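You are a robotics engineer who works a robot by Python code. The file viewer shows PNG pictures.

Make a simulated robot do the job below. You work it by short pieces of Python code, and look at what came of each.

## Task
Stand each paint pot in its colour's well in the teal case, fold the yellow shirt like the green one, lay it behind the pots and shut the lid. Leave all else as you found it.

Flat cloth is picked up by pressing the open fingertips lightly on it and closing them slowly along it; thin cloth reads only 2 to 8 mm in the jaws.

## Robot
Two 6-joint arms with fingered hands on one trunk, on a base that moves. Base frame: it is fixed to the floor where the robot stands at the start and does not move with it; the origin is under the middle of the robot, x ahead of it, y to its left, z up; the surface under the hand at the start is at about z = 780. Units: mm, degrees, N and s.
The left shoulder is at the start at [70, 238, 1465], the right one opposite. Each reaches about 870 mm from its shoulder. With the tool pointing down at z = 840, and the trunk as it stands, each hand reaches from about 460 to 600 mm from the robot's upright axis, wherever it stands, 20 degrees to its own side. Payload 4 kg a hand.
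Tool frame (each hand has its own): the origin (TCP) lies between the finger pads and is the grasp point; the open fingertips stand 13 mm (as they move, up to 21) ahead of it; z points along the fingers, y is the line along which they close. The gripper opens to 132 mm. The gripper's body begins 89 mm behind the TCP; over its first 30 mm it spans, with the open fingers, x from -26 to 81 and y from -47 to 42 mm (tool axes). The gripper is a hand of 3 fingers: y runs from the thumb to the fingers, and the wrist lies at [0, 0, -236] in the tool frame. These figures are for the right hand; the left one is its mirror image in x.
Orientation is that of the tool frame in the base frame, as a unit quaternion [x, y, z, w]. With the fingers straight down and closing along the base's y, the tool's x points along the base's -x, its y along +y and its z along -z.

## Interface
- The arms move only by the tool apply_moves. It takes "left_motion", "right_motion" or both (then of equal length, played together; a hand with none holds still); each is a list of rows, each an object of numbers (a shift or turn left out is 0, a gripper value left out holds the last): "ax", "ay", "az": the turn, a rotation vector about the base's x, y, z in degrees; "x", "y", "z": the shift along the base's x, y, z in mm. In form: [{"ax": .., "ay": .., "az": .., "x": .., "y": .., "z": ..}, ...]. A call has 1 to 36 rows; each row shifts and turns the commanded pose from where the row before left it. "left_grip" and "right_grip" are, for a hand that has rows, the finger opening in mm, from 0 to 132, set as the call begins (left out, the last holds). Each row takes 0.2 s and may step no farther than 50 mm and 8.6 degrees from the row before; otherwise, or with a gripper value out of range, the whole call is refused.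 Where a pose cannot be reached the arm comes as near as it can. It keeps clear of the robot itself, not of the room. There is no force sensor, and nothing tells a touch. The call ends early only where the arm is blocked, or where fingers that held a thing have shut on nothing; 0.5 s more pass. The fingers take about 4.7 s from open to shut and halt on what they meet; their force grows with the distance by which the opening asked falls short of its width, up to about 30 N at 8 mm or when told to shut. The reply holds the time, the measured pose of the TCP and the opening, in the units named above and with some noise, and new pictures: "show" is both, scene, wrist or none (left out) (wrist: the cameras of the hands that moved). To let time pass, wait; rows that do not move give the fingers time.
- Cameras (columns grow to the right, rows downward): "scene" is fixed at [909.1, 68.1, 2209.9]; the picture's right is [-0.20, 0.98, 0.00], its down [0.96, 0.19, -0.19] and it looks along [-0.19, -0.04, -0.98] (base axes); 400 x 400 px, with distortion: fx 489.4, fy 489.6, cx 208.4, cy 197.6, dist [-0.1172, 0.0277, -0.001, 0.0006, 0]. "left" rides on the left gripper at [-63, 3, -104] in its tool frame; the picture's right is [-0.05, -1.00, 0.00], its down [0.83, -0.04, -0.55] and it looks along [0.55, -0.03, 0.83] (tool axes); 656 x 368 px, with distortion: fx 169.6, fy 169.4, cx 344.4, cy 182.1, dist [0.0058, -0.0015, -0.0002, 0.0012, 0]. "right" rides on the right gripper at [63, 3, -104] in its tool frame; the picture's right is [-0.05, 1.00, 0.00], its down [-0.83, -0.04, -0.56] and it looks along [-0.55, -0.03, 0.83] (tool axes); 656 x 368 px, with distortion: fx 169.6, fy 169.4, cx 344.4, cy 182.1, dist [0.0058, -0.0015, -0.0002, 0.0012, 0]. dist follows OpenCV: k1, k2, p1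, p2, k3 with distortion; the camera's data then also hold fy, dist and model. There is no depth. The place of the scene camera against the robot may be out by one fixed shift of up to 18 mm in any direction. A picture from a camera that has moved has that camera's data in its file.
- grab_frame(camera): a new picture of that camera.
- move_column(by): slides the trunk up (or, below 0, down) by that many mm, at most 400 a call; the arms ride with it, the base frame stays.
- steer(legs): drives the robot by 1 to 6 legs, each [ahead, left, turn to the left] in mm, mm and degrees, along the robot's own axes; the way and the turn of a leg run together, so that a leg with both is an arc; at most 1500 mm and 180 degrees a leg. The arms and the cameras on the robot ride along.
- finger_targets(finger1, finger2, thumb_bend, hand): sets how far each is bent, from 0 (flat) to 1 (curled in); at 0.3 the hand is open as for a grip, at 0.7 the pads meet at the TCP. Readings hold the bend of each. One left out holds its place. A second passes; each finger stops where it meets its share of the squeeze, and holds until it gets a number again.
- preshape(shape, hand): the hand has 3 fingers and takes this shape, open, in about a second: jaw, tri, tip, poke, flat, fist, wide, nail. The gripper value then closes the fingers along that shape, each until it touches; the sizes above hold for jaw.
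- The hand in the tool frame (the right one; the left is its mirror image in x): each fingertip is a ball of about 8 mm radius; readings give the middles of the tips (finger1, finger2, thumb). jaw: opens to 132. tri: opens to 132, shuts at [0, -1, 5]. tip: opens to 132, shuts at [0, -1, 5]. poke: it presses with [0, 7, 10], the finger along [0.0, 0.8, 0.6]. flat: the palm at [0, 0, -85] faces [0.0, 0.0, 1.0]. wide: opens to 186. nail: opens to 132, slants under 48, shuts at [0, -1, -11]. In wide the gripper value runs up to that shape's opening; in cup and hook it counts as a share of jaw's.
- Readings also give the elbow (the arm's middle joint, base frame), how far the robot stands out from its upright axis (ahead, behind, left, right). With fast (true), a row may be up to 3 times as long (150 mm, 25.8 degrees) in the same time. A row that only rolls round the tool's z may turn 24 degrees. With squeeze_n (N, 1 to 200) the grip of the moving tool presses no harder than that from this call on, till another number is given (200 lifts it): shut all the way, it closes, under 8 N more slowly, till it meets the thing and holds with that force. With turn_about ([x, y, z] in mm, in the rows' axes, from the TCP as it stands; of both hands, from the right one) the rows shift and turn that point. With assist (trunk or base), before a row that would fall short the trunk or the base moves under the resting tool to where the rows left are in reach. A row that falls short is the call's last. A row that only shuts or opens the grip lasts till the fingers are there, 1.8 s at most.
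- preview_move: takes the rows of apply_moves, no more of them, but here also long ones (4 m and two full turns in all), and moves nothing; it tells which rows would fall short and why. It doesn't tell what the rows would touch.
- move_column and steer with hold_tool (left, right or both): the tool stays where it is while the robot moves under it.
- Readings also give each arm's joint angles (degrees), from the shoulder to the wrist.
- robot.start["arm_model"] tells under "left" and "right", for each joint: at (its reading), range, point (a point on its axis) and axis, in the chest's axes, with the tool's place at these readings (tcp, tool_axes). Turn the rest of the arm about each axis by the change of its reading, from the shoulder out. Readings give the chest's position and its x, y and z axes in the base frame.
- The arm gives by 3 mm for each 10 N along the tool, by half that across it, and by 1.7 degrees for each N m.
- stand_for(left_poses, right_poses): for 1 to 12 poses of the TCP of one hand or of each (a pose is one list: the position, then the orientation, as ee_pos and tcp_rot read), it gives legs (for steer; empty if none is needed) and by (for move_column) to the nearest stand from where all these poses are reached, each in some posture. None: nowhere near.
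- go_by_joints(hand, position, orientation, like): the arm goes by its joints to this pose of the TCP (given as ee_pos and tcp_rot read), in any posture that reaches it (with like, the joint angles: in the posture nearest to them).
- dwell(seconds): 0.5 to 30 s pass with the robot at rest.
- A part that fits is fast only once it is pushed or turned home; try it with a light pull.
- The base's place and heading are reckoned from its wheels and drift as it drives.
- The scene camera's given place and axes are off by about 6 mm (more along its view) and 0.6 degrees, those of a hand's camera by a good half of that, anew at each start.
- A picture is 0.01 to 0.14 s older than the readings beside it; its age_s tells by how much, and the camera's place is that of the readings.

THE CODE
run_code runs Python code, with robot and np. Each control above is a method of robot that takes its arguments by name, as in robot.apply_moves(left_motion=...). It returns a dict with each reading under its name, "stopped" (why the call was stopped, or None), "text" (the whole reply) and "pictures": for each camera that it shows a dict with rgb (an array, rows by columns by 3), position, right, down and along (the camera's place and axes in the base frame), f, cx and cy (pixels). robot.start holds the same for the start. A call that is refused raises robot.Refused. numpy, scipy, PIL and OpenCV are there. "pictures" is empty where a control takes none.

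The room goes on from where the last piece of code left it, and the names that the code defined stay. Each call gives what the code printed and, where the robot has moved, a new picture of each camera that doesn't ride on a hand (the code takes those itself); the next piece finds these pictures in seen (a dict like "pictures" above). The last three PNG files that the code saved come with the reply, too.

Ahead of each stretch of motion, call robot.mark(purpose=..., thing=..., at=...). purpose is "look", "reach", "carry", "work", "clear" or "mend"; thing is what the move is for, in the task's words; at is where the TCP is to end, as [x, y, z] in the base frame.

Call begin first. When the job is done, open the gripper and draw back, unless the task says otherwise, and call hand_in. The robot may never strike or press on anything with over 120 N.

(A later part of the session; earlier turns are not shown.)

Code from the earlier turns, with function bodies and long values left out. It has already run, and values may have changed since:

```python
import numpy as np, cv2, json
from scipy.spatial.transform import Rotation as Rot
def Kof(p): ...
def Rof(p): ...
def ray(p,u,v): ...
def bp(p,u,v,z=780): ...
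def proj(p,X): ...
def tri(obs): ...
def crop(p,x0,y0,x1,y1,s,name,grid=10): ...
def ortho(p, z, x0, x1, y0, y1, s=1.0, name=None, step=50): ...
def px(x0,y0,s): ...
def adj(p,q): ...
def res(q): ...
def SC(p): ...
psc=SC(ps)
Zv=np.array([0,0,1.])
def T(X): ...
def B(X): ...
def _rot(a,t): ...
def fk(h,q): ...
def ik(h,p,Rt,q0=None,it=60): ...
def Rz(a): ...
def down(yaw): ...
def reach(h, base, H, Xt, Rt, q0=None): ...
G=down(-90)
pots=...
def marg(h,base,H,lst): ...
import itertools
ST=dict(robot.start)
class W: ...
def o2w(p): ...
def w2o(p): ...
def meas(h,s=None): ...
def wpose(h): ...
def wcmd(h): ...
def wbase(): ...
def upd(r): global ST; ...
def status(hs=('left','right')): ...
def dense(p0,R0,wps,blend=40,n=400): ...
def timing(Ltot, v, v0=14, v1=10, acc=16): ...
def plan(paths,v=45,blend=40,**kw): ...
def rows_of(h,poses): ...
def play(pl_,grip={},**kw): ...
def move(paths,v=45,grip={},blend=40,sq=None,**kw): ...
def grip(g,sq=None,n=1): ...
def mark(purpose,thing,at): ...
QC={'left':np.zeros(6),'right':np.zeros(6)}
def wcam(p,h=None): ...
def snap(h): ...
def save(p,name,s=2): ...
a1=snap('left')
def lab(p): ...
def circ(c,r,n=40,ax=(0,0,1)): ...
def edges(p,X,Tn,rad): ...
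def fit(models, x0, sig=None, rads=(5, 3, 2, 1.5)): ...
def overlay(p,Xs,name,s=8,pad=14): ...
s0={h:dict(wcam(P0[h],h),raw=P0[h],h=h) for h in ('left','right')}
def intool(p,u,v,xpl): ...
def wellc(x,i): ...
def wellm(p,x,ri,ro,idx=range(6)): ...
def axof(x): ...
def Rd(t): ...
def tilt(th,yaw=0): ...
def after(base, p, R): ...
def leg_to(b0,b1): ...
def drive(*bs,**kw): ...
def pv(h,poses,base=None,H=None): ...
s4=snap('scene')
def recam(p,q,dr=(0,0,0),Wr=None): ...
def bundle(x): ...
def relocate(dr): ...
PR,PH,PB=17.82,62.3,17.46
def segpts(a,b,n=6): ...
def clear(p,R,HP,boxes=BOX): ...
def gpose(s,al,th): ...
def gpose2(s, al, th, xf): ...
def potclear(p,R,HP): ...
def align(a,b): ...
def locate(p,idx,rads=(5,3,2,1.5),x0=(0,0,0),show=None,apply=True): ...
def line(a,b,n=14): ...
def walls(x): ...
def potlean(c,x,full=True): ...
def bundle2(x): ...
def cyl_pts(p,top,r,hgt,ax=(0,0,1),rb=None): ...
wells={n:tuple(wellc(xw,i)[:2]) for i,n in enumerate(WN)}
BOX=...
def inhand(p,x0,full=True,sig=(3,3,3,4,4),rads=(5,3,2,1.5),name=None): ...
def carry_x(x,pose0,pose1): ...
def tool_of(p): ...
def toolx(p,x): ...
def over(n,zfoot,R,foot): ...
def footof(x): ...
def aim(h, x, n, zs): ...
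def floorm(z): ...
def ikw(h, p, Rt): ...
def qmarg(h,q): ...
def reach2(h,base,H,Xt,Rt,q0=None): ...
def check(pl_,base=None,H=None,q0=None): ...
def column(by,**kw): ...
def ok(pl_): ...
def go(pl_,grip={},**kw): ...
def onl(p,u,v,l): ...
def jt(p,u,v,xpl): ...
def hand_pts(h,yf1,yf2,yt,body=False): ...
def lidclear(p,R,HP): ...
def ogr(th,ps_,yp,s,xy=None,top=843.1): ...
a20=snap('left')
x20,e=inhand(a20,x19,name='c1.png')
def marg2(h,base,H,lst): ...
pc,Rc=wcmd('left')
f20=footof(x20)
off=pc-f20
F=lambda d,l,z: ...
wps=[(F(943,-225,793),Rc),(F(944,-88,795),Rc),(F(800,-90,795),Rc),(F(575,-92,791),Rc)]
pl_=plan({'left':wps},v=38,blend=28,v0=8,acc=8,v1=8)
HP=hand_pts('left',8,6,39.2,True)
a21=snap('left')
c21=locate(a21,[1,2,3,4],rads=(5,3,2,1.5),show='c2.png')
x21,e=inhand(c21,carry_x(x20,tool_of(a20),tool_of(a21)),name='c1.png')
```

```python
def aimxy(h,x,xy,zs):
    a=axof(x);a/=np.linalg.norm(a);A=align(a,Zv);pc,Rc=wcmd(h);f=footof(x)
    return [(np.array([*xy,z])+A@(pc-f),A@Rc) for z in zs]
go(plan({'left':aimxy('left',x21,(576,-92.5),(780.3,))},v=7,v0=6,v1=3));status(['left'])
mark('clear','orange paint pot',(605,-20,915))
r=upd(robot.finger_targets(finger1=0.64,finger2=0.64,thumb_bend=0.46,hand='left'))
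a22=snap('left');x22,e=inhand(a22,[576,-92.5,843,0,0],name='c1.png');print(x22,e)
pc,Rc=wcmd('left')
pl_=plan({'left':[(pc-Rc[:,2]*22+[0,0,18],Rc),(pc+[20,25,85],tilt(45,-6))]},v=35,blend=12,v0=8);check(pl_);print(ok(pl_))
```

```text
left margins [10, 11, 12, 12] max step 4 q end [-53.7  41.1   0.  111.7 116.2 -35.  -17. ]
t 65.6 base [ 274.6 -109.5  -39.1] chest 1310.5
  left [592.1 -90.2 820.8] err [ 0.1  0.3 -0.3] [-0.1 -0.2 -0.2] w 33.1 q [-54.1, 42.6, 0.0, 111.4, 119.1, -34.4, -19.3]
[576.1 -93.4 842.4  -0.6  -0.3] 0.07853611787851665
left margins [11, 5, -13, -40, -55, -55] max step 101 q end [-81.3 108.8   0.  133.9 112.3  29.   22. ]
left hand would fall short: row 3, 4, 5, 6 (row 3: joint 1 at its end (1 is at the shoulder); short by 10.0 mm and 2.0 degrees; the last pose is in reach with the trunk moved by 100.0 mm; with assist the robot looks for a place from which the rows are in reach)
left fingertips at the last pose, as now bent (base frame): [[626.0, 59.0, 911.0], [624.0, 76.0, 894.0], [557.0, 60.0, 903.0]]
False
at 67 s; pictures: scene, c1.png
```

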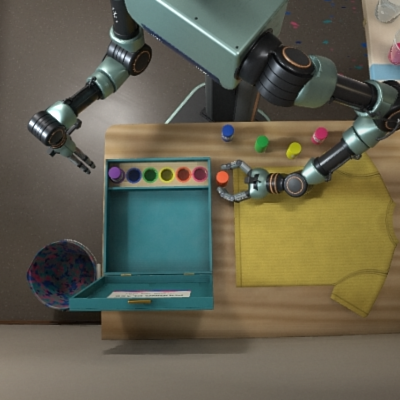

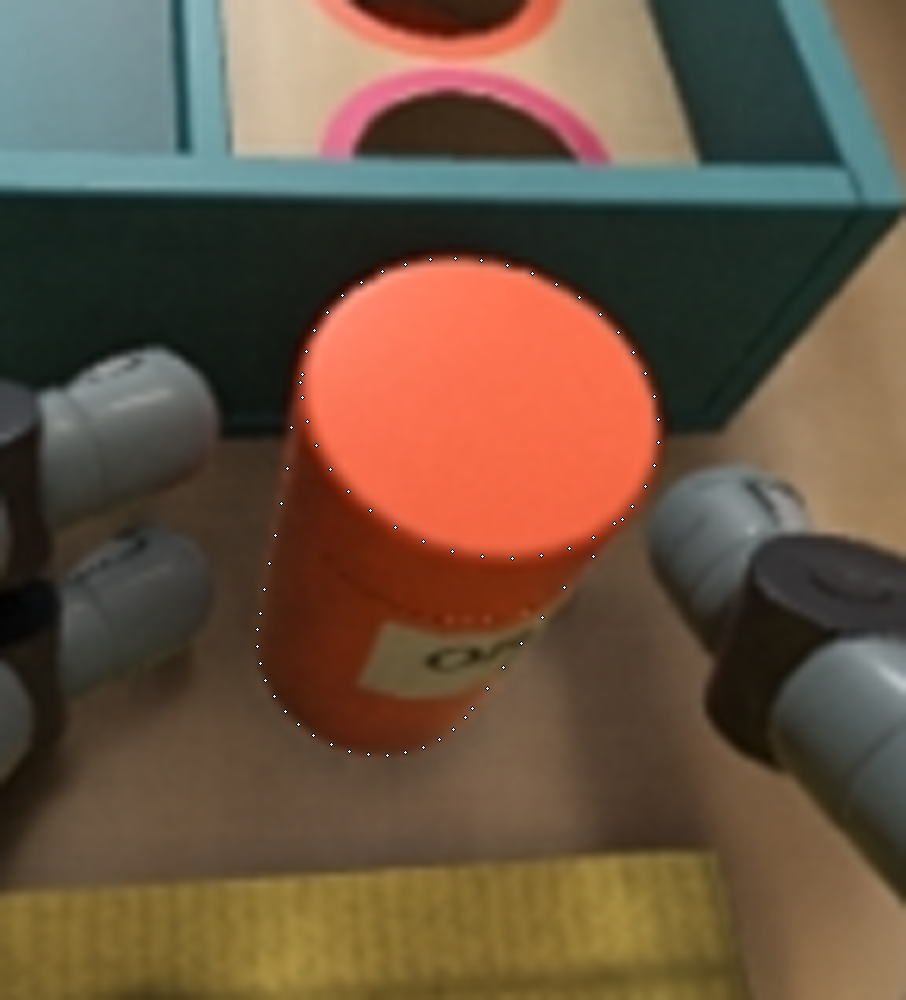

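```python
mark('clear','orange paint pot',(592,-90,976))
r=column(1465-ST['chest position'][2]);status()
bA=(-15,105,41)
b=wbase()
def r2w(p,R,b=None):
    b=wbase() if b is None else b;return Rz(b[2])@np.array(p,float)+[b[0],b[1],0],Rz(b[2])@R
def Ry(t): return Rot.from_euler('y',t,degrees=True).as_matrix()
park=r2w((420,270,1075),Ry(-35)@down(-75))
pl_=plan({'left':[park]},v=45);q=check(pl_);print(ok(pl_))
for t in np.linspace(0,1,6):
    bb=b+(np.array(bA)-b)*t;print(bb,r2w((420,270,1075),np.eye(3),bb)[0],r2w((447,-195,987),np.eye(3),bb)[0])
print('glass',tri([(psc if False else s4,389.5,55),(a1,562,170)]),tri([(s4,386,13),(a1,648,165)]))
```

```text
t 69.2 base [ 274.6 -109.5  -39.1] chest 1464.1
  left [592.2 -90.4 974.6] err [0. 0. 0.] [0. 0. 0.] w 53.6 q [-54.2, 42.6, 0.0, 111.5, 119.0, -34.3, -19.2]
  right [ 494.1 -547.1  985.7] err [0. 0. 0.] [0. 0. 0.] w 131.9 q [6.9, -8.4, 0.0, 101.2, -8.8, -108.1, -91.7]
left margins [12, 12, 12, 14, 13, 10, 8, 7, 7, 7, 8] max step 24 q end [-20.7  16.7   0.  136.3   9.5 -79.7  27.2]
True
[ 274.6 -109.5  -39.1] [ 770.9 -164.6 1075. ] [ 498.8 -542.6  987. ]
[216.7 -66.6 -23.1] [ 708.9   17.3 1075. ] [ 551.6 -421.1  987. ]
[158.8 -23.7  -7. ] [ 608.7  192.8 1075. ] [ 578.5 -272.   987. ]
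[100.8  19.2   9. ] [ 473.6  351.4 1075. ] [ 572.8 -103.7  987. ]
[42.9 62.1 25. ] [ 309.6  484.2 1075. ] [530.5  74.2 987. ]
[-15. 105.  41.] [ 124.8  584.3 1075. ] [450.3 251.1 987. ]
glass (array([170.4, 474.5, 804.7]), [array([ 3.7, -0.3]), array([ 3.1, -7.4])]) (array([  8.4, 476.3, 790. ]), [array([ 0.5, -0.1]), array([ 0.4, -1.1])])
at 69 s; pictures: scene
```

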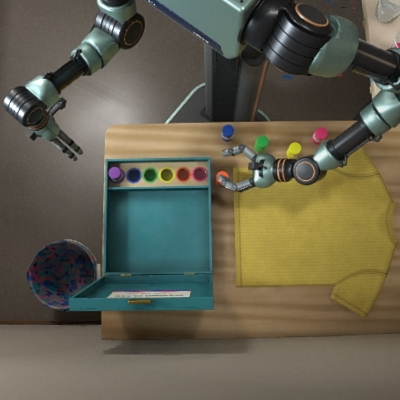

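```python
def height(p,base,top,z0=745):
    B0=bp(p,*base,z0);d=ray(p,*top);o=p['position'];t=((B0-o)[:2]@d[:2])/(d[:2]@d[:2]);return B0,o+t*d
print('pink glass',height(a1,(545,170),(622,207)))
print('purple cup',height(a1,(567,258),(622,303)),'blue cup',height(a1,(532,288),(572,329)))
print('clear',height(s0['left'],(279,265),(272,292)),'can',height(s0['left'],(131,268),(88,305)),'brush',height(s0['left'],(160,272),(158,285)))
save(a1,'c1.png');crop(s0['left'],0,200,340,368,4,'c2.png',20)
```

```text
pink glass (array([109. , 518.7, 745. ]), array([108.3, 516.8, 855.8]))
purple cup (array([-170.1,  806.3,  745. ]), array([-171.6,  803.8,  863.5])) blue cup (array([-189. ,  990.1,  745. ]), array([-195.4,  982.6,  862.6]))
clear (array([-48.1, 504.6, 745. ]), array([-52.3, 497.6, 862.8])) can (array([  47.2, 1237.7,  745. ]), array([  55.6, 1242.1,  906.6])) brush (array([  -8.9, 1123.5,  745. ]), array([ -35.6, 1105.3,  796.1]))
at 69 s; pictures: c1.png, c2.png
```

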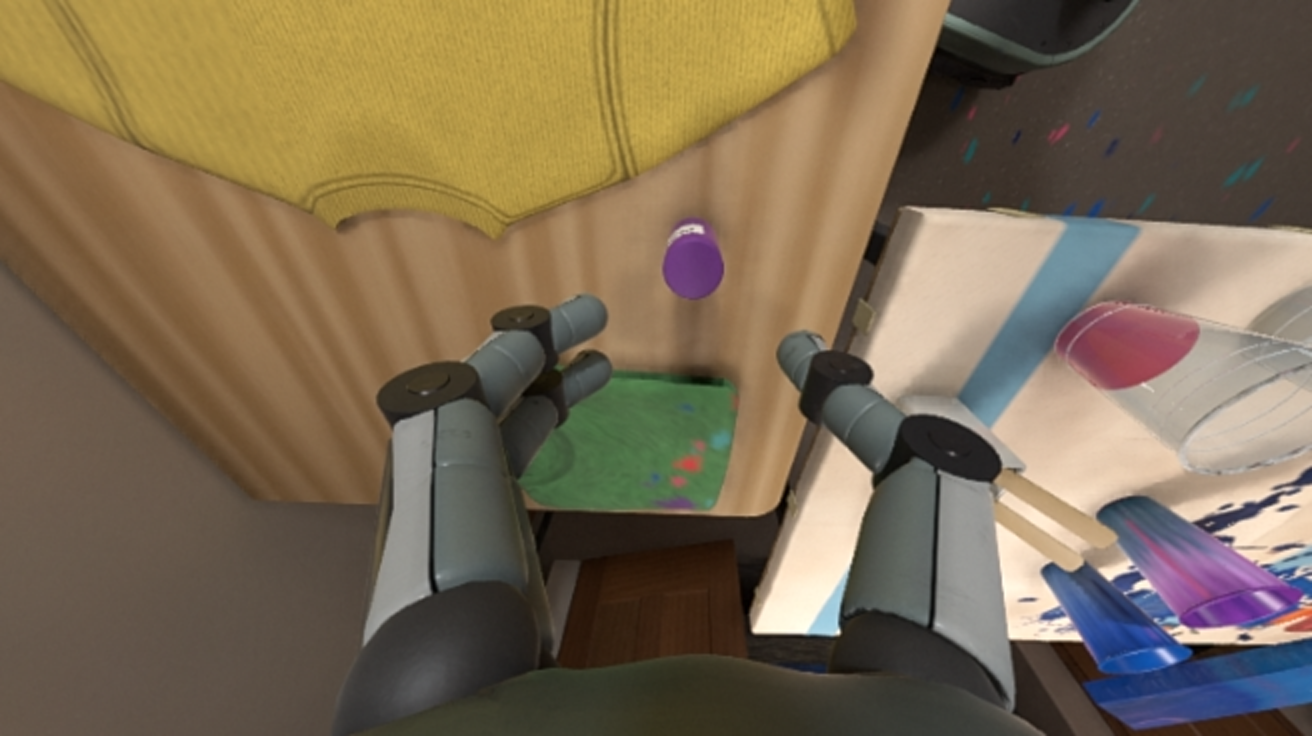

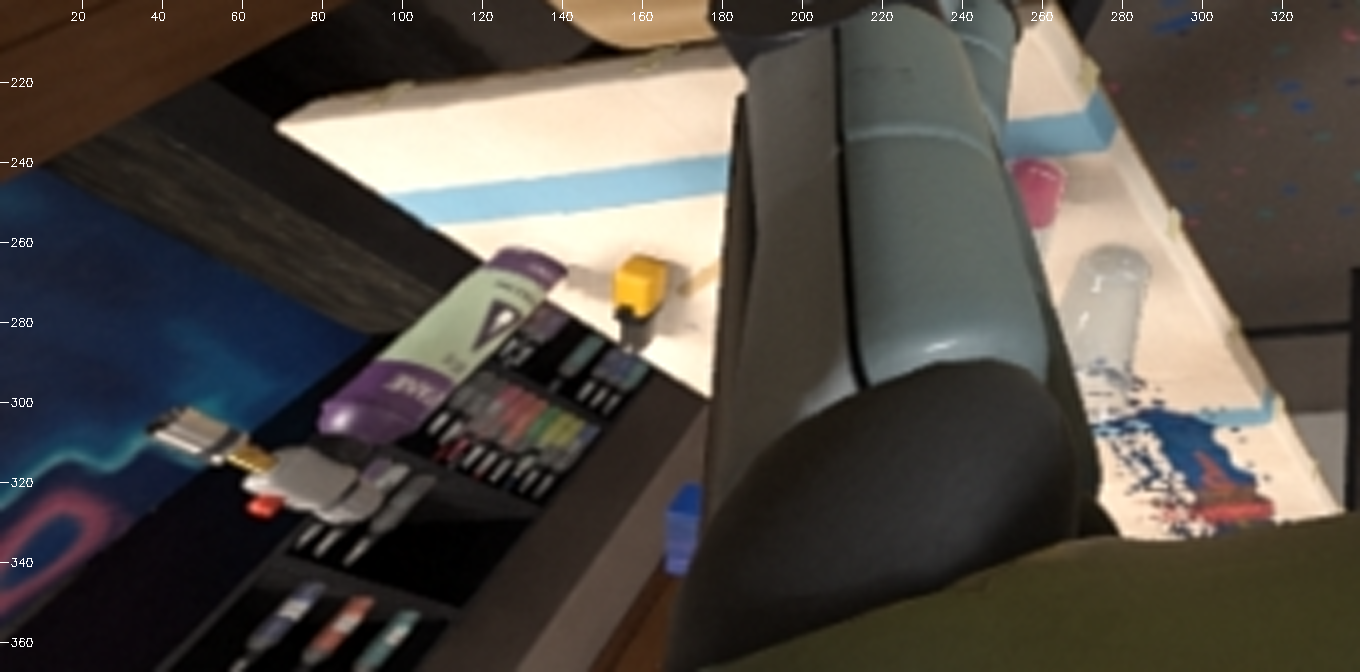

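```python
bA=(-15,103,41)
mark('reach','pink paint pot',(*pots['pink'],831.5))
r=drive(bA);status()
b23=snap('right');save(b23,'c1.png')
```

```text
[[-310.7, 236.2, 80.06]] 
t 73.2 base [-8.9 94.3 40.4] chest 1464.2
  left [ 25.4 418.4 975.1] err [0. 0. 0.] [0. 0. 0.] w 53.6 q [-54.3, 42.7, 0.0, 111.6, 119.1, -34.2, -19.2]
  right [457.9 241.  985.8] err [0. 0. 0.] [0. 0. 0.] w 131.9 q [6.9, -8.4, 0.0, 101.3, -8.9, -108.2, -91.7]
at 73 s; pictures: scene, c1.png
```

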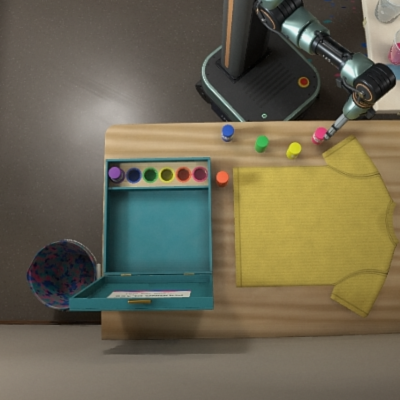

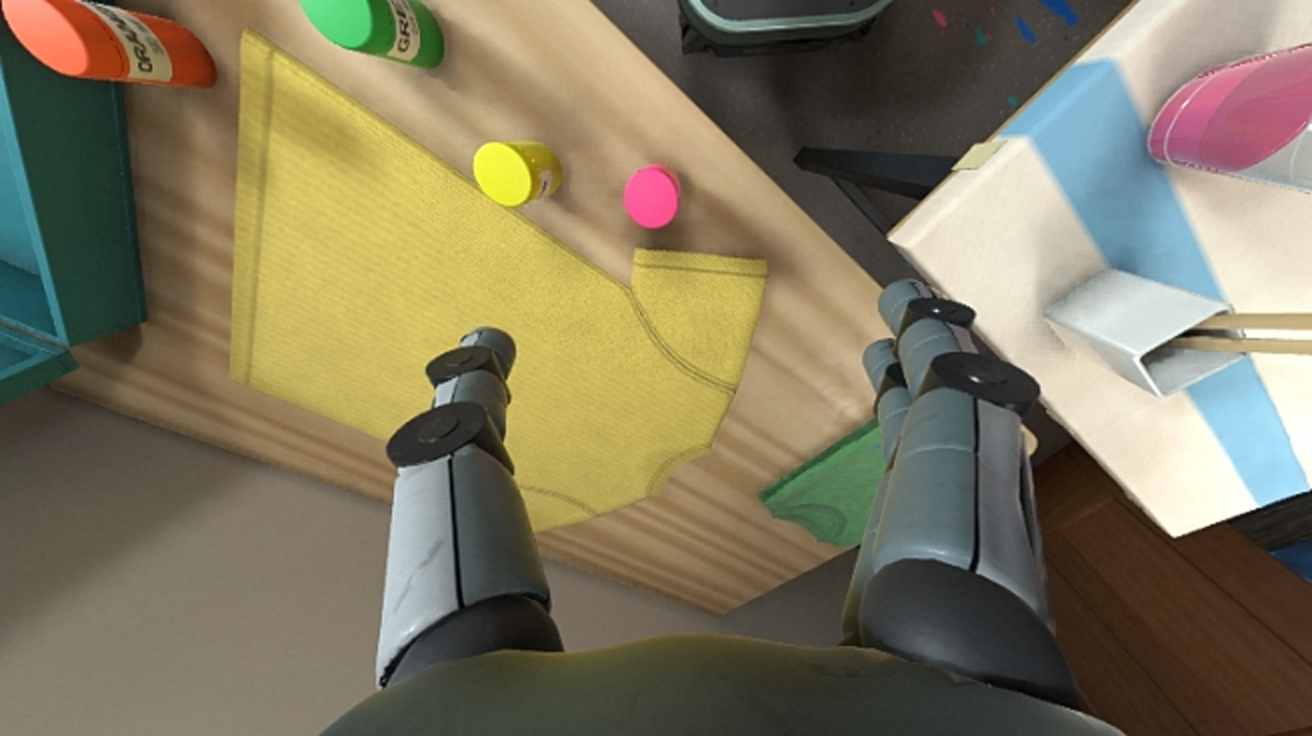

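```python
cl0=recam(s0['left'],QC['left']);cr0=recam(s0['right'],QC['right'])
def potm(c,xy,top=843.1): return (c,*cyl_pts(c,[xy[0],xy[1],top],PR,PH,rb=PB))
for n in ('yellow','pink'):
    x,e=fit(lambda x:[potm(cl0,x)],pots[n],rads=(3,2,1.5));print(n,x,e);pots[n]=tuple(x)
pots['orange']=(576.1,-93.2)
def locate_pots(p,names,rads=(10,6,3,2,1.5),apply=True,x0=(0,0,0)):
    p['W']=(W.R.copy(),W.t.copy())
    xd,e=fit(lambda x:[potm(recam(p,QC[p['h']],x),pots[n]) for n in names],np.array(x0,float),sig=[20,20,1.5],rads=rads);c=recam(p,QC[p['h']],xd);print('drift',np.round(xd,2).tolist(),round(e,3))
    if apply: relocate(xd);c['W']=(W.R.copy(),W.t.copy())
    return c
c23=locate_pots(b23,['yellow','pink','green','orange'])
overlay(c23,[potm(c23,pots[n])[1] for n in ('yellow','pink','green')],'c1.png')
print('side leg foot',bp(c23,397,78,0),bp(c23,402,74,0),'corner',bp(c23,444,118,745),'holder',height(a1,(462,205),(553,268)),bp(c23,545,150,745))
status()
```

```text
yellow [492.3 124.7] 0.09300948720742575
pink [445.9 207.5] 0.10441373786762223
drift [-2.15, 3.18, -0.0] 0.222
side leg foot [259.9 458.3   0. ] [230.9 466.    0. ] corner [348.8 409.  745. ] holder (array([232.8, 617.3, 745. ]), array([212.5, 588.9, 908.2])) [256.5 637.7 745. ]
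t 73.2 base [-11.1  97.5  40.4] chest 1464.2
  left [ 23.3 421.5 975.1] err [0. 0. 0.] [0. 0. 0.] w 53.6 q [-54.3, 42.7, 0.0, 111.6, 119.1, -34.2, -19.2]
  right [455.8 244.2 985.8] err [0. 0. 0.] [0. 0. 0.] w 131.9 q [6.9, -8.4, 0.0, 101.3, -8.9, -108.2, -91.7]
at 73 s; pictures: c1.png
```

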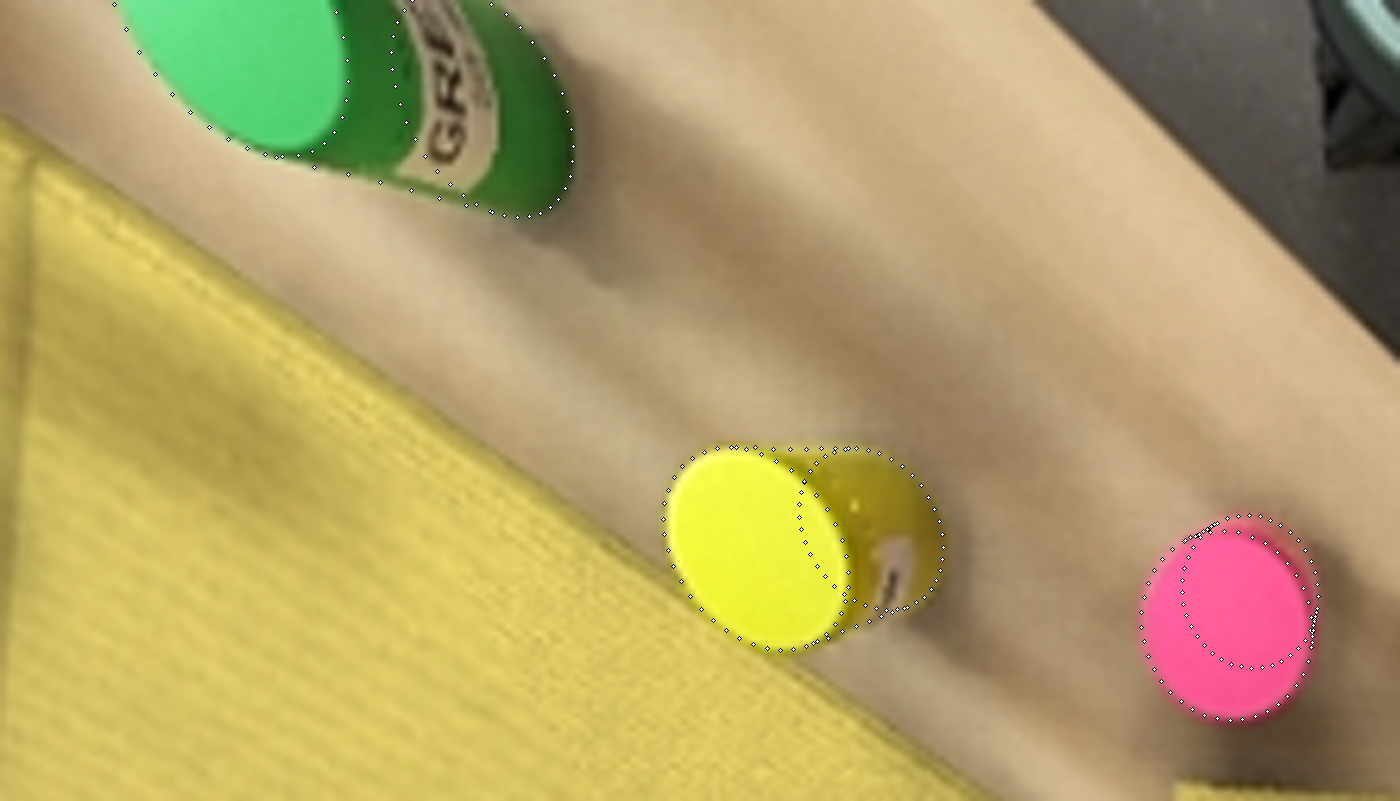

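```python
def gp(n): return np.array([*pots[n],831.5])-G@[0,1.5,0]
def at_pot(n,name='c1.png'):
    p=snap('right');x,e=inhand(p,[*pots[n],843.1,0,0],sig=(4,4,1,.3,.3),name=name,rads=(6,4,3,2,1.5));print(n,x,round(e,2),toolx(p,x),ST['right_fingertips']);return p,x
mark('reach','pink paint pot',gp('pink'))
go(plan({'right':[(gp('pink')+[0,0,50],G),(gp('pink'),G)]},v=48,blend=15,v1=8),{'right':56});status(['right'])
p24,x24=at_pot('pink')
```

```text
right margins [0, 0, 0, 1, 1, 1, 2, 2, 2, 3, 3, 3, 3, 4, 4, 4, 4, 5, 5, 5, 5] max step 7 q end [  1.8  -3.6   0.   79.1  -3.7 -81.1  41.1]
t 77.9 base [-11.3  97.6  40.4] chest 1464.1
  right [442.8 207.5 832.7] err [-1.6 -0.1  1.2] [-0.2  0.   0.1] w 55.3 q [1.3, -3.2, 0.0, 80.3, -3.4, -81.7, 41.0]
pink [449.  206.3 843.1   0.1  -1.1] 0.1 [-1.2, 6.2, -10.4, 0.2, 6.1, 51.9] [[11.7, 35.9, 5.6], [-11.9, 36.9, 5.4], [-0.5, -36.6, 4.1]]
at 78 s; pictures: scene, c1.png
```

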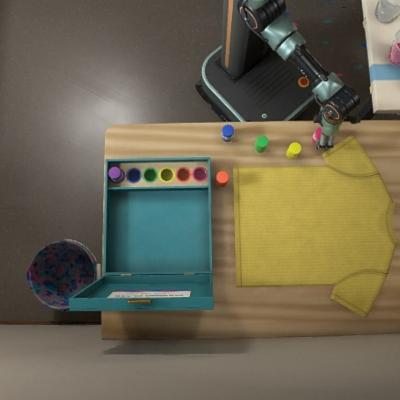

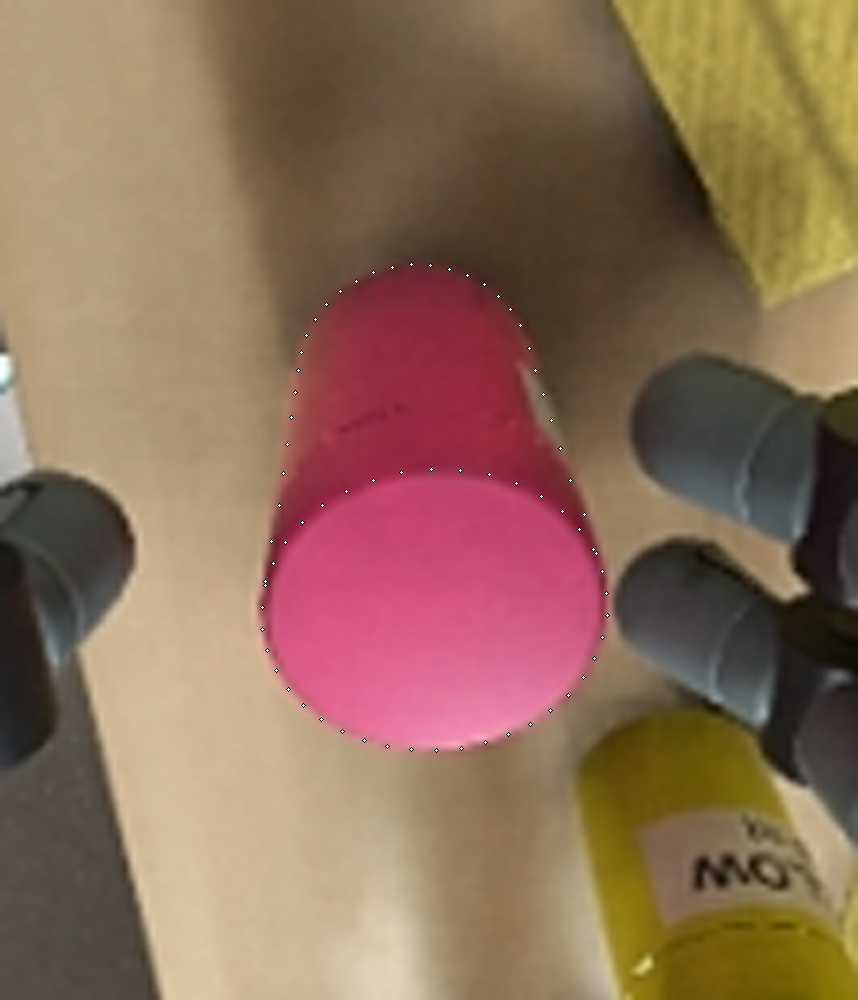

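```python
def circum(T_):
    T_=np.array(T_);A=2*(T_[1:,:2]-T_[0,:2]);b_=(T_[1:,:2]**2).sum(1)-(T_[0,:2]**2).sum();c=np.linalg.solve(A,b_);return np.r_[c,T_[:,2].mean()],np.linalg.norm(T_[0,:2]-c)
def close_on(p,x,ytar=2.0):
    p_,R_=wpose('right');t=R_.T@(x[:3]-p_);pc,Rc=wcmd('right')
    d=R_@[t[0],t[1]-ytar,0];d[2]=831.7-p_[2]
    if np.linalg.norm(d)<1.5: d*=0
    play({'right':[(pc+d,Rc)]*8},{'right':0},squeeze_n=20);status(['right']);print(ST['right_fingertips'],circum(ST['right_fingertips']))
    q=snap('right');x2,e=inhand(q,x,name='c1.png');print(x2,round(e,2),toolx(q,x2));return q,x2
p25,x25=close_on(p24,x24,2.5)
```

```text
t 80.3 base [-11.3  97.6  40.4] chest 1464.1
  right [446.9 206.1 832.1] err [-1.1 -0.3  1.6] [-0.2  0.   0.2] w 27.4 q [1.7, -2.7, 0.0, 79.8, -2.8, -81.6, 40.9]
[[12.2, 23.2, 4.6], [-11.9, 23.3, 5.0], [0.4, -21.4, 4.3]] (array([0.1, 2.5, 4.6]), np.float64(23.952210327803563))
[450.1 205.  844.2   1.5  -1.5] 0.11 [-1.2, 3.1, -12.1, 0.7, 1.5, 50.2]
at 80 s; pictures: scene, c1.png
```

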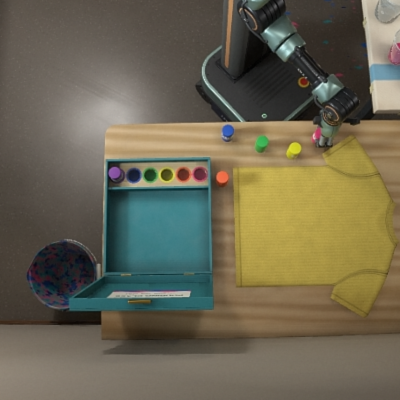

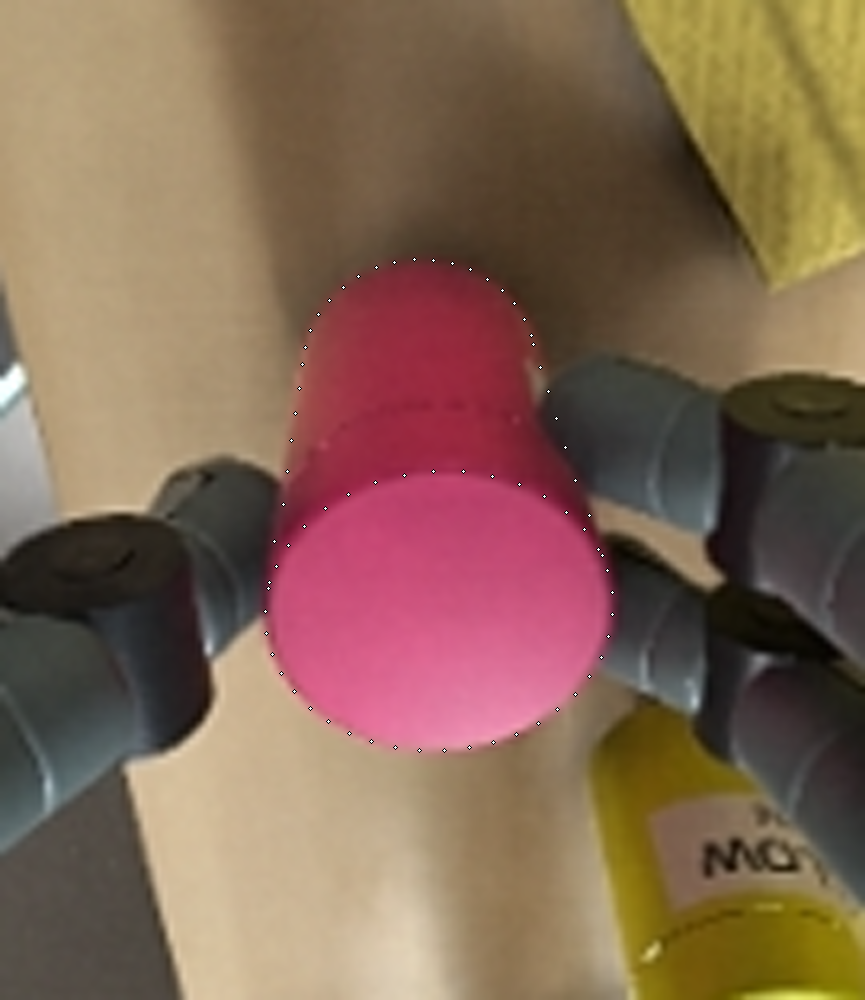

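```python
def carry_to(n,q,x,bias,idx,zc=860):
    p_,R_=tool_of(q);ft=R_.T@(footof(x)-p_);pc,_=wcmd('right')
    tgt=over(n,zc,G,ft);dirn=tgt-pc;dirn[2]=0;dirn/=np.linalg.norm(dirn)
    wps=[(np.r_[pc[:2]+dirn[:2]*5,tgt[2]+3],G),(tgt+[0,0,3],G),(over(n,821,G,ft),G)]
    mark('carry',n+' paint pot',over(n,789,G,ft))
    go(plan({'right':wps},v=48,blend=22,v0=14,v1=9));status(['right']);print(ST['right_fingertips'])
    a=snap('right');c=locate(a,idx,rads=(6,4,3,2,1.5),show='c2.png') if idx else a
    x2,e=inhand(c,carry_x(x,tool_of(q),tool_of(a)),name='c1.png');f=footof(x2)
    print(x2,round(e,2),toolx(a,x2),'foot-well',f[:2]-wells[n],f[2])
    a_=axof([0,0,0,x2[3]-bias[0],x2[4]-bias[1]]);a_/=np.linalg.norm(a_)
    return a,np.r_[f+a_*PH,x2[3]-bias[0],x2[4]-bias[1]]
p26,x26=carry_to('pink',p25,x25,x24[3:],[1,2,3])
```

```text
right margins [6, 6, 7, 14, 20, 23, 28, 35, 42, 36, 31, 33, 37, 38] max step 9 q end [-27.5  55.2   0.   81.1  59.5 -57.8  31.8]
t 84.1 base [-11.3  97.6  40.4] chest 1464.1
  right [ 555.2 -161.8  872.7] err [-1.6 -0.8  1.5] [-0.2  0.   0.2] w 27.4 q [-28.9, 56.5, 0.0, 81.7, 60.6, -56.9, 32.2]
[[12.2, 23.2, 4.6], [-11.9, 23.3, 5.0], [0.4, -21.4, 4.3]]
drift [-3.51, 1.05, 0.12] 0.092
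[ 554.  -160.   888.    -3.2   -5.6] 0.43 [0.7, 2.6, -15.3, 6.9, 6.1, 46.5] foot-well [-0.9  6.4] 826.1353640152538
at 84 s; pictures: scene, c2.png, c1.png
```

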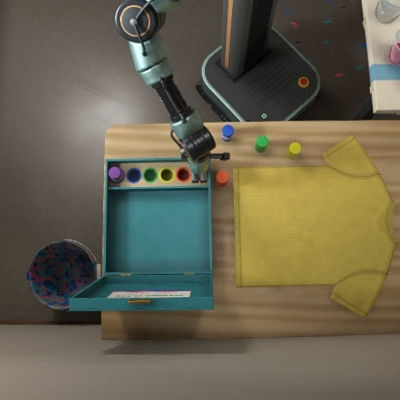

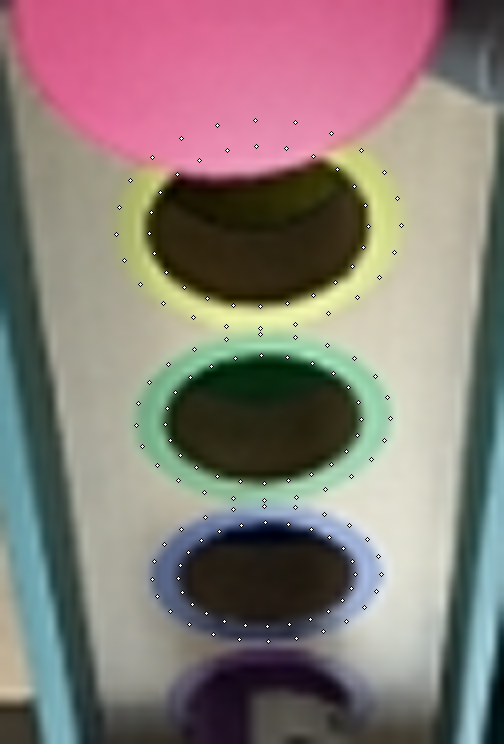

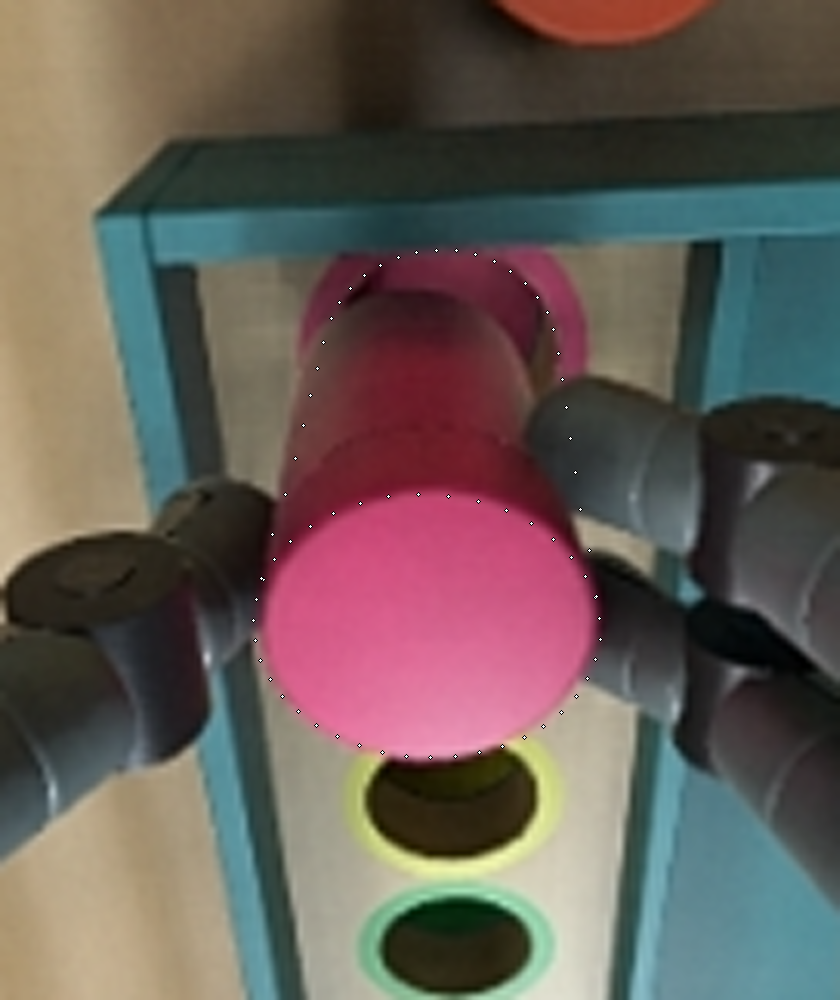

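```python
def refit(n,a,q,x,bias):
    c=wcam(a['raw'],'right');x2,e=inhand(c,carry_x(x,tool_of(q),tool_of(a)),name='c1.png',rads=(1.8,1.5,1.2),sig=(1,1,1,2,1));f=footof(x2)
    print(x2,round(e,2),toolx(a,x2),'foot-well',f[:2]-wells[n],round(f[2],1))
    a_=axof([0,0,0,x2[3]-bias[0],x2[4]-bias[1]]);a_/=np.linalg.norm(a_)
    return np.r_[f+a_*PH,x2[3]-bias[0],x2[4]-bias[1]]
x26=refit('pink',p26,p25,x25,x24[3:]);print(x26)
```

```text
[ 559.6 -162.5  885.1    1.1   -1.5] 0.21 [-1.8, 8.1, -12.4, -0.1, 7.0, 49.9] foot-well [ 0.1 -0.6] 822.8
[ 559.4 -161.3  885.1    0.9   -0.4]
at 84 s; pictures: c1.png
```

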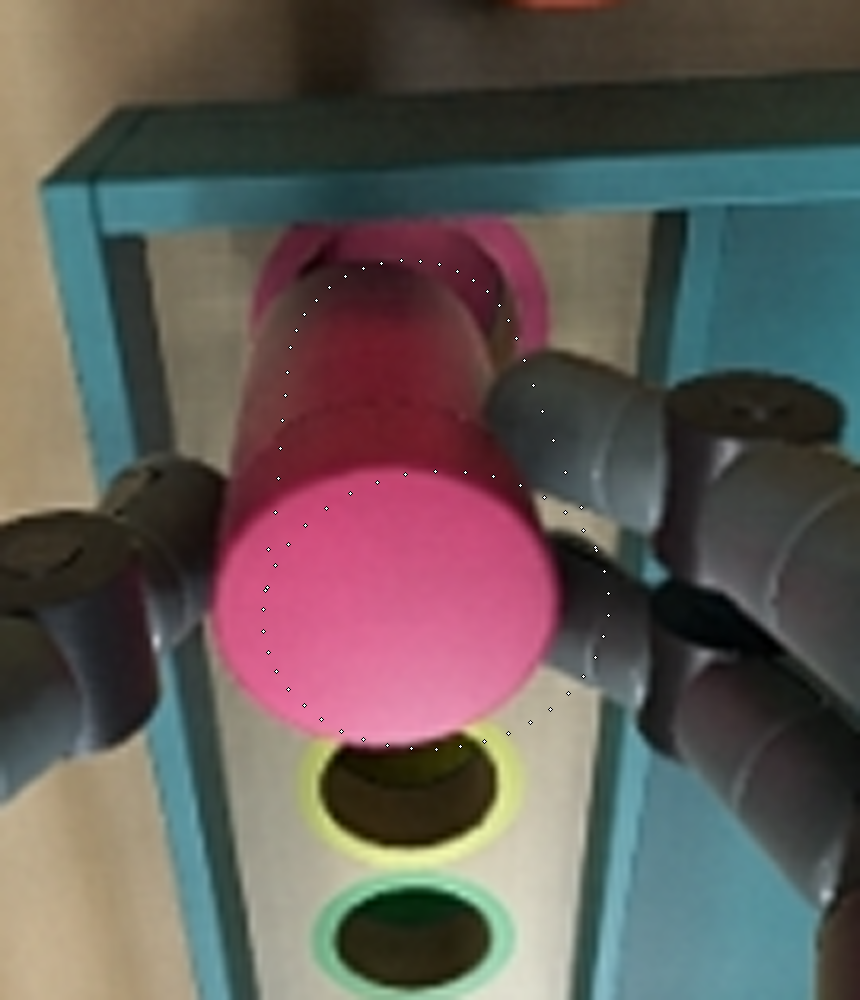

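```python
def fromtool(a,tx):
    p_,R_=tool_of(a);t=p_+R_@np.array(tx[:3]);ax=R_@(np.array(tx[:3])-tx[3:]);return np.r_[t,np.degrees(np.arctan(ax[0]/ax[2])),np.degrees(np.arctan(ax[1]/ax[2]))]
def refit(n,a,tx,bias):
    c=wcam(a['raw'],'right');x2,e=inhand(c,fromtool(a,tx),name='c1.png',rads=(2.2,1.5,1.2),sig=(1,1,1,2,1));f=footof(x2)
    print(x2,round(e,2),toolx(a,x2),'foot-well',f[:2]-wells[n],round(f[2],1))
    a_=axof([0,0,0,x2[3]-bias[0],x2[4]-bias[1]]);a_/=np.linalg.norm(a_)
    return np.r_[f+a_*PH,x2[3]-bias[0],x2[4]-bias[1]]
x26=refit('pink',p26,[-1.2,3.1,-12.1,0.7,1.5,50.2],x24[3:]);print(x26)
```

```text
[ 554.4 -162.   885.     1.2   -1.6] 0.09 [-1.3, 2.9, -12.3, 0.7, 1.6, 50.0] foot-well [-5.3  0.1] 822.7
[ 554.2 -160.8  885.     1.1   -0.6]
at 84 s; pictures: c1.png
```

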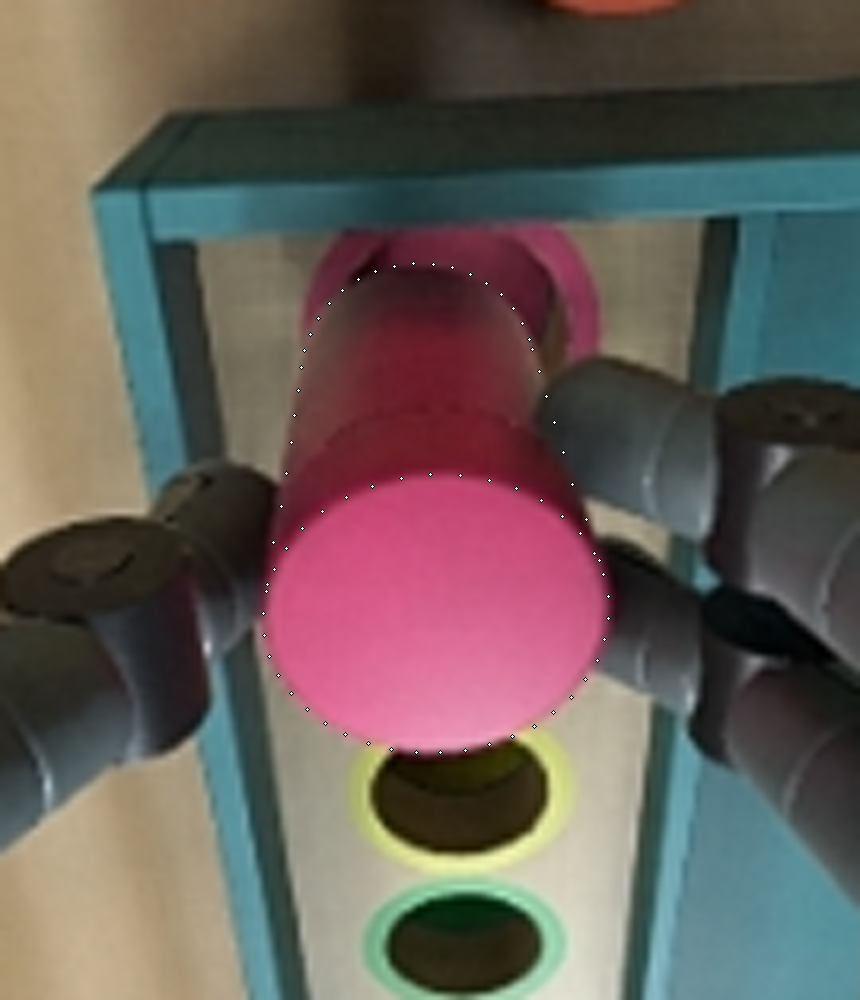

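```python
def seat(n,x,tx):
    e0=wpose('right')[0]-wcmd('right')[0];f=footof(x);off=np.linalg.norm(f[:2]-wells[n])
    wp=aim('right',x,n,(f[2]-(2 if off>2.5 else 6),812,802))
    play(plan({'right':wp},v=7,v0=6,v1=5,blend=2));e1=wpose('right')[0]-wcmd('right')[0]
    a=snap('right');x2,e=fit(lambda y:[potlean(a,np.r_[y,x[3]*0,x[4]*0],False)],fromtool(a,tx)[:3],rads=(2.2,1.5,1.2))
    t=toolx(a,np.r_[x2,0,0])[:3];print('entered: dz err',round(e1[2]-e0[2],1),'top in tool',t,'top-well',x2[:2]-wells[n],round(x2[2],1))
    if e1[2]-e0[2]>1.3 or abs(t[2]-tx[2])>2.0:
        overlay(a,[potlean(a,np.r_[x2,0,0],False)[1][:40]],'c1.png',8,pad=40);raise RuntimeError('caught on the rim?')
    pc,Rc=wcmd('right');dxy=np.clip((np.array(wells[n])-x2[:2])*.5,-.6,.6)
    play(plan({'right':[(pc+np.r_[dxy,-13.0],Rc)]},v=7,v0=6,v1=3));status(['right'])
    mark('clear',n+' paint pot',pc+[0,0,40])
    grip({'right':37});a=snap('right')
    x3,e=fit(lambda y:[potlean(a,np.r_[y,0,0],False)],[*wells[n],851],rads=(3,2,1.5));print('seated top',x3,'off',x3[:2]-wells[n],ST['right_fingertips'])
    overlay(a,[potlean(a,np.r_[x3,0,0],False)[1][:40]],'c1.png',6,pad=50)
seat('pink',x26,[-1.3,2.9,-12.3,0.7,1.6,50.0])
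```

```text
entered: dz err -0.4 top in tool [-1.4, 2.8, -12.1] top-well [ 0.5 -0.8] 863.8
t 86.5 base [-15.6  97.4  40.6] chest 1464.1
  right [ 556.1 -160.3  839.4] err [-1.1 -1.   2. ] [-0.2 -0.2 -0.3] w 27.4 q [-22.7, 49.0, 0.0, 74.5, 54.0, -56.9, 27.8]
seated top [ 558.2 -162.1  850.2] off [-0.2 -1.7] [[12.3, 27.1, 6.0], [-11.8, 26.4, 6.7], [-0.3, -26.1, 4.2]]
at 88 s; pictures: scene, c1.png
```

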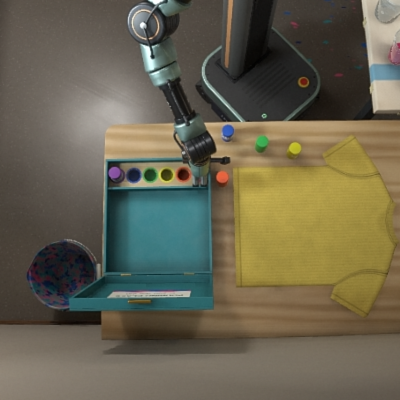

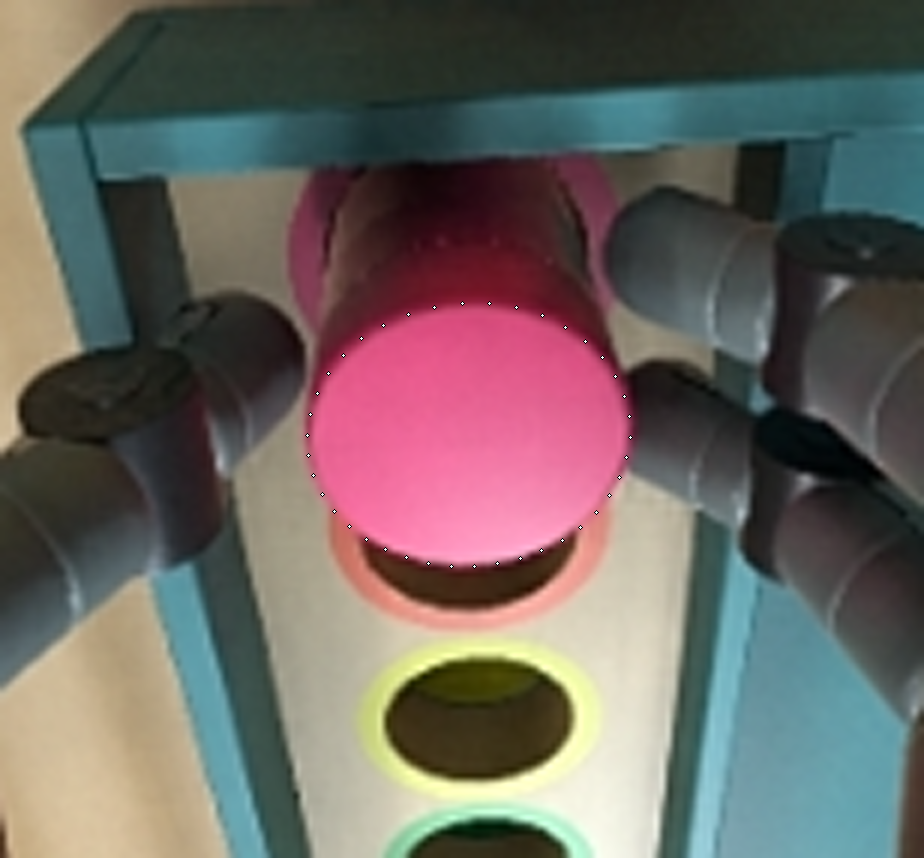

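```python
def fetch(n):
    pc,_=wcmd('right');e=np.array([-1.1,-0.5,1.4]);g=gp(n)-e+[-.5,0,0]
    mark('reach',n+' paint pot',g)
    go(plan({'right':[(np.r_[pc[:2]+[1.5,0],880],G),(np.r_[g[:2],880],G),(g,G)]},v=48,blend=16,v0=14,v1=9),{'right':56});status(['right'])
    return at_pot(n)
def close_on(p,x,ytar=2.3):
    p_,R_=wpose('right');t=R_.T@(x[:3]-p_);pc,Rc=wcmd('right')
    d=R_@[t[0]+1.0,t[1]-ytar,0];d[2]=831.7-p_[2]
    if np.linalg.norm(d)>1.8: play({'right':[(pc+d,Rc)]*7},{'right':0},squeeze_n=20)
    else: grip({'right':0},sq=20)
    status(['right']);print(ST['right_fingertips'],circum(ST['right_fingertips']))
    q=snap('right');x2,e=inhand(q,x,name='c1.png',rads=(4,3,2,1.5));tx=toolx(q,x2);print(x2,round(e,2),tx);return tx
p27,x27=fetch('orange')
```

```text
right margins [43, 40, 44, 47, 47, 49, 49] max step 6 q end [ -9.5  39.6   0.   70.   43.6 -65.7  26.8]
t 89.5 base [-15.6  97.4  40.6] chest 1464.1
  right [573.6 -93.1 831.8] err [-1.6 -0.4  1.7] [-0.2  0.1 -0.1] w 55.1 q [-10.4, 40.5, 0.0, 70.9, 44.4, -65.6, 27.4]
orange [576.6 -93.8 843.2  -0.   -1.3] 0.15 [-0.8, 3.0, -11.4, 0.9, 3.2, 50.9] [[11.4, 36.3, 5.4], [-12.1, 36.2, 5.4], [-0.6, -36.7, 4.2]]
at 90 s; pictures: scene, c1.png
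```

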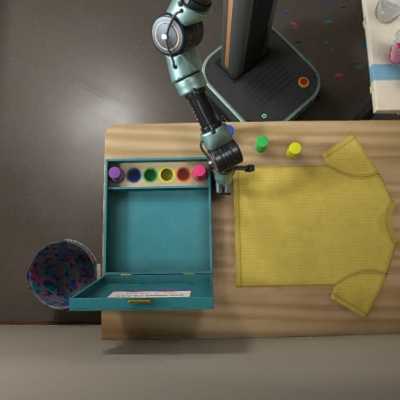

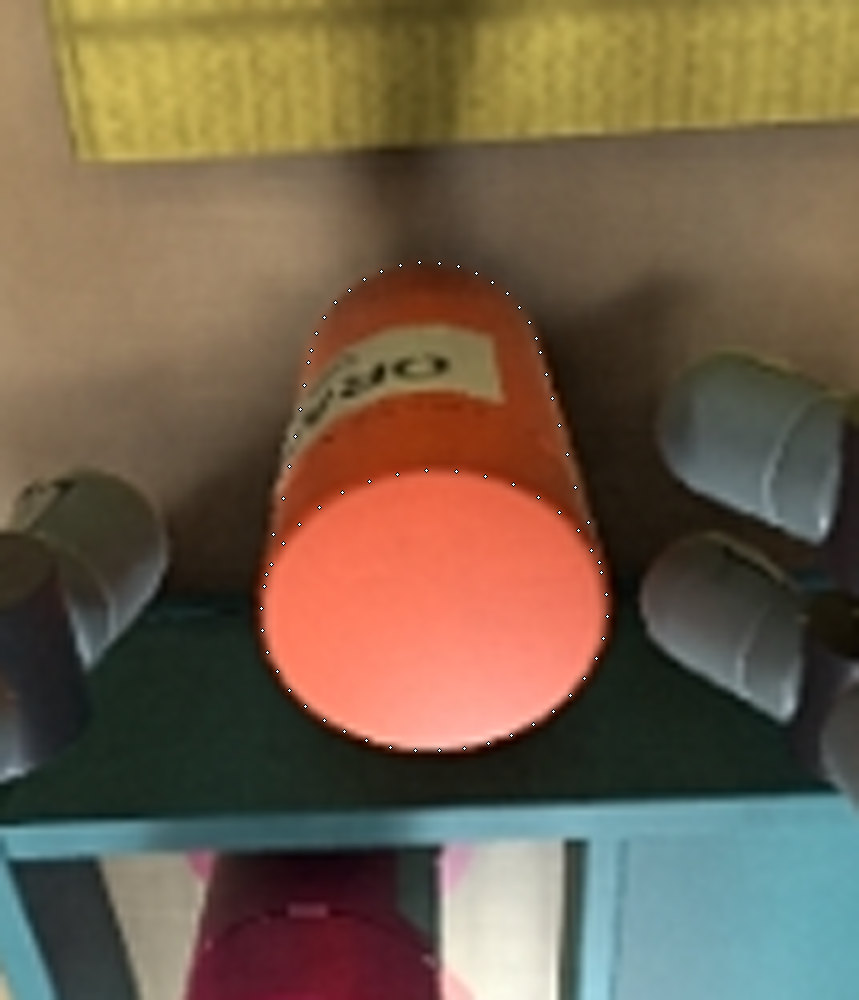

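```python
def carry_to(n,tx,bias,idx,zc=861):
    ft=np.array(tx[3:]);pc,_=wcmd('right');e=np.array([-1.5,-0.7,1.5])
    tgt=over(n,zc,G,ft)-e;dirn=tgt-pc;dirn[2]=0;dirn/=np.linalg.norm(dirn)
    wps=[(np.r_[pc[:2]+dirn[:2]*4,tgt[2]+3],G),(tgt+[0,0,3],G),(over(n,821,G,ft)-e,G)]
    mark('carry',n+' paint pot',over(n,789,G,ft))
    go(plan({'right':wps},v=48,blend=20,v0=14,v1=9));status(['right']);print(ST['right_fingertips'])
    a=snap('right')
    if idx: locate(a,idx,rads=(4,3,2,1.5),show='c2.png')
    return a,refit(n,a,tx,bias)
tx=close_on(p27,x27)
p28,x28=carry_to('orange',tx,x27[3:],[1,2])
```

```text
t 91.2 base [-15.6  97.4  40.6] chest 1464.0
  right [573.2 -93.1 831.7] err [-2.  -0.4  1.6] [-0.3  0.  -0.1] w 27.5 q [-10.5, 40.4, 0.0, 71.1, 44.3, -65.6, 27.6]
[[12.4, 21.6, 5.8], [-12.8, 20.2, 5.5], [0.3, -22.1, 3.7]] (array([0.9, 1.3, 5. ]), np.float64(23.368998598545787))
[575.1 -94.3 843.3   1.2  -2. ] 0.09 [-1.3, 1.9, -11.6, 1.2, 0.6, 50.7]
right margins [48, 46, 45, 36, 26, 27, 33, 35] max step 10 q end [-31.1  59.1   0.   74.9  68.4 -52.3  24.2]
t 93.2 base [-15.6  97.4  40.6] chest 1464.1
  right [ 557.2 -211.9  871.7] err [-2.  -1.   1.5] [-0.2  0.1 -0.1] w 27.5 q [-32.7, 60.3, 0.0, 75.5, 69.7, -51.3, 24.7]
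[[12.4, 21.6, 5.8], [-12.8, 20.2, 5.5], [0.3, -22.1, 3.7]]
drift [-0.01, -0.04, -0.03] 0.077
[ 559.3 -213.   883.3    1.1   -2.3] 0.1 [-1.2, 2.1, -11.6, 1.6, 1.0, 50.6] foot-well [-0.2 -0.2] 821.1
at 93 s; pictures: scene, c2.png, c1.png
```

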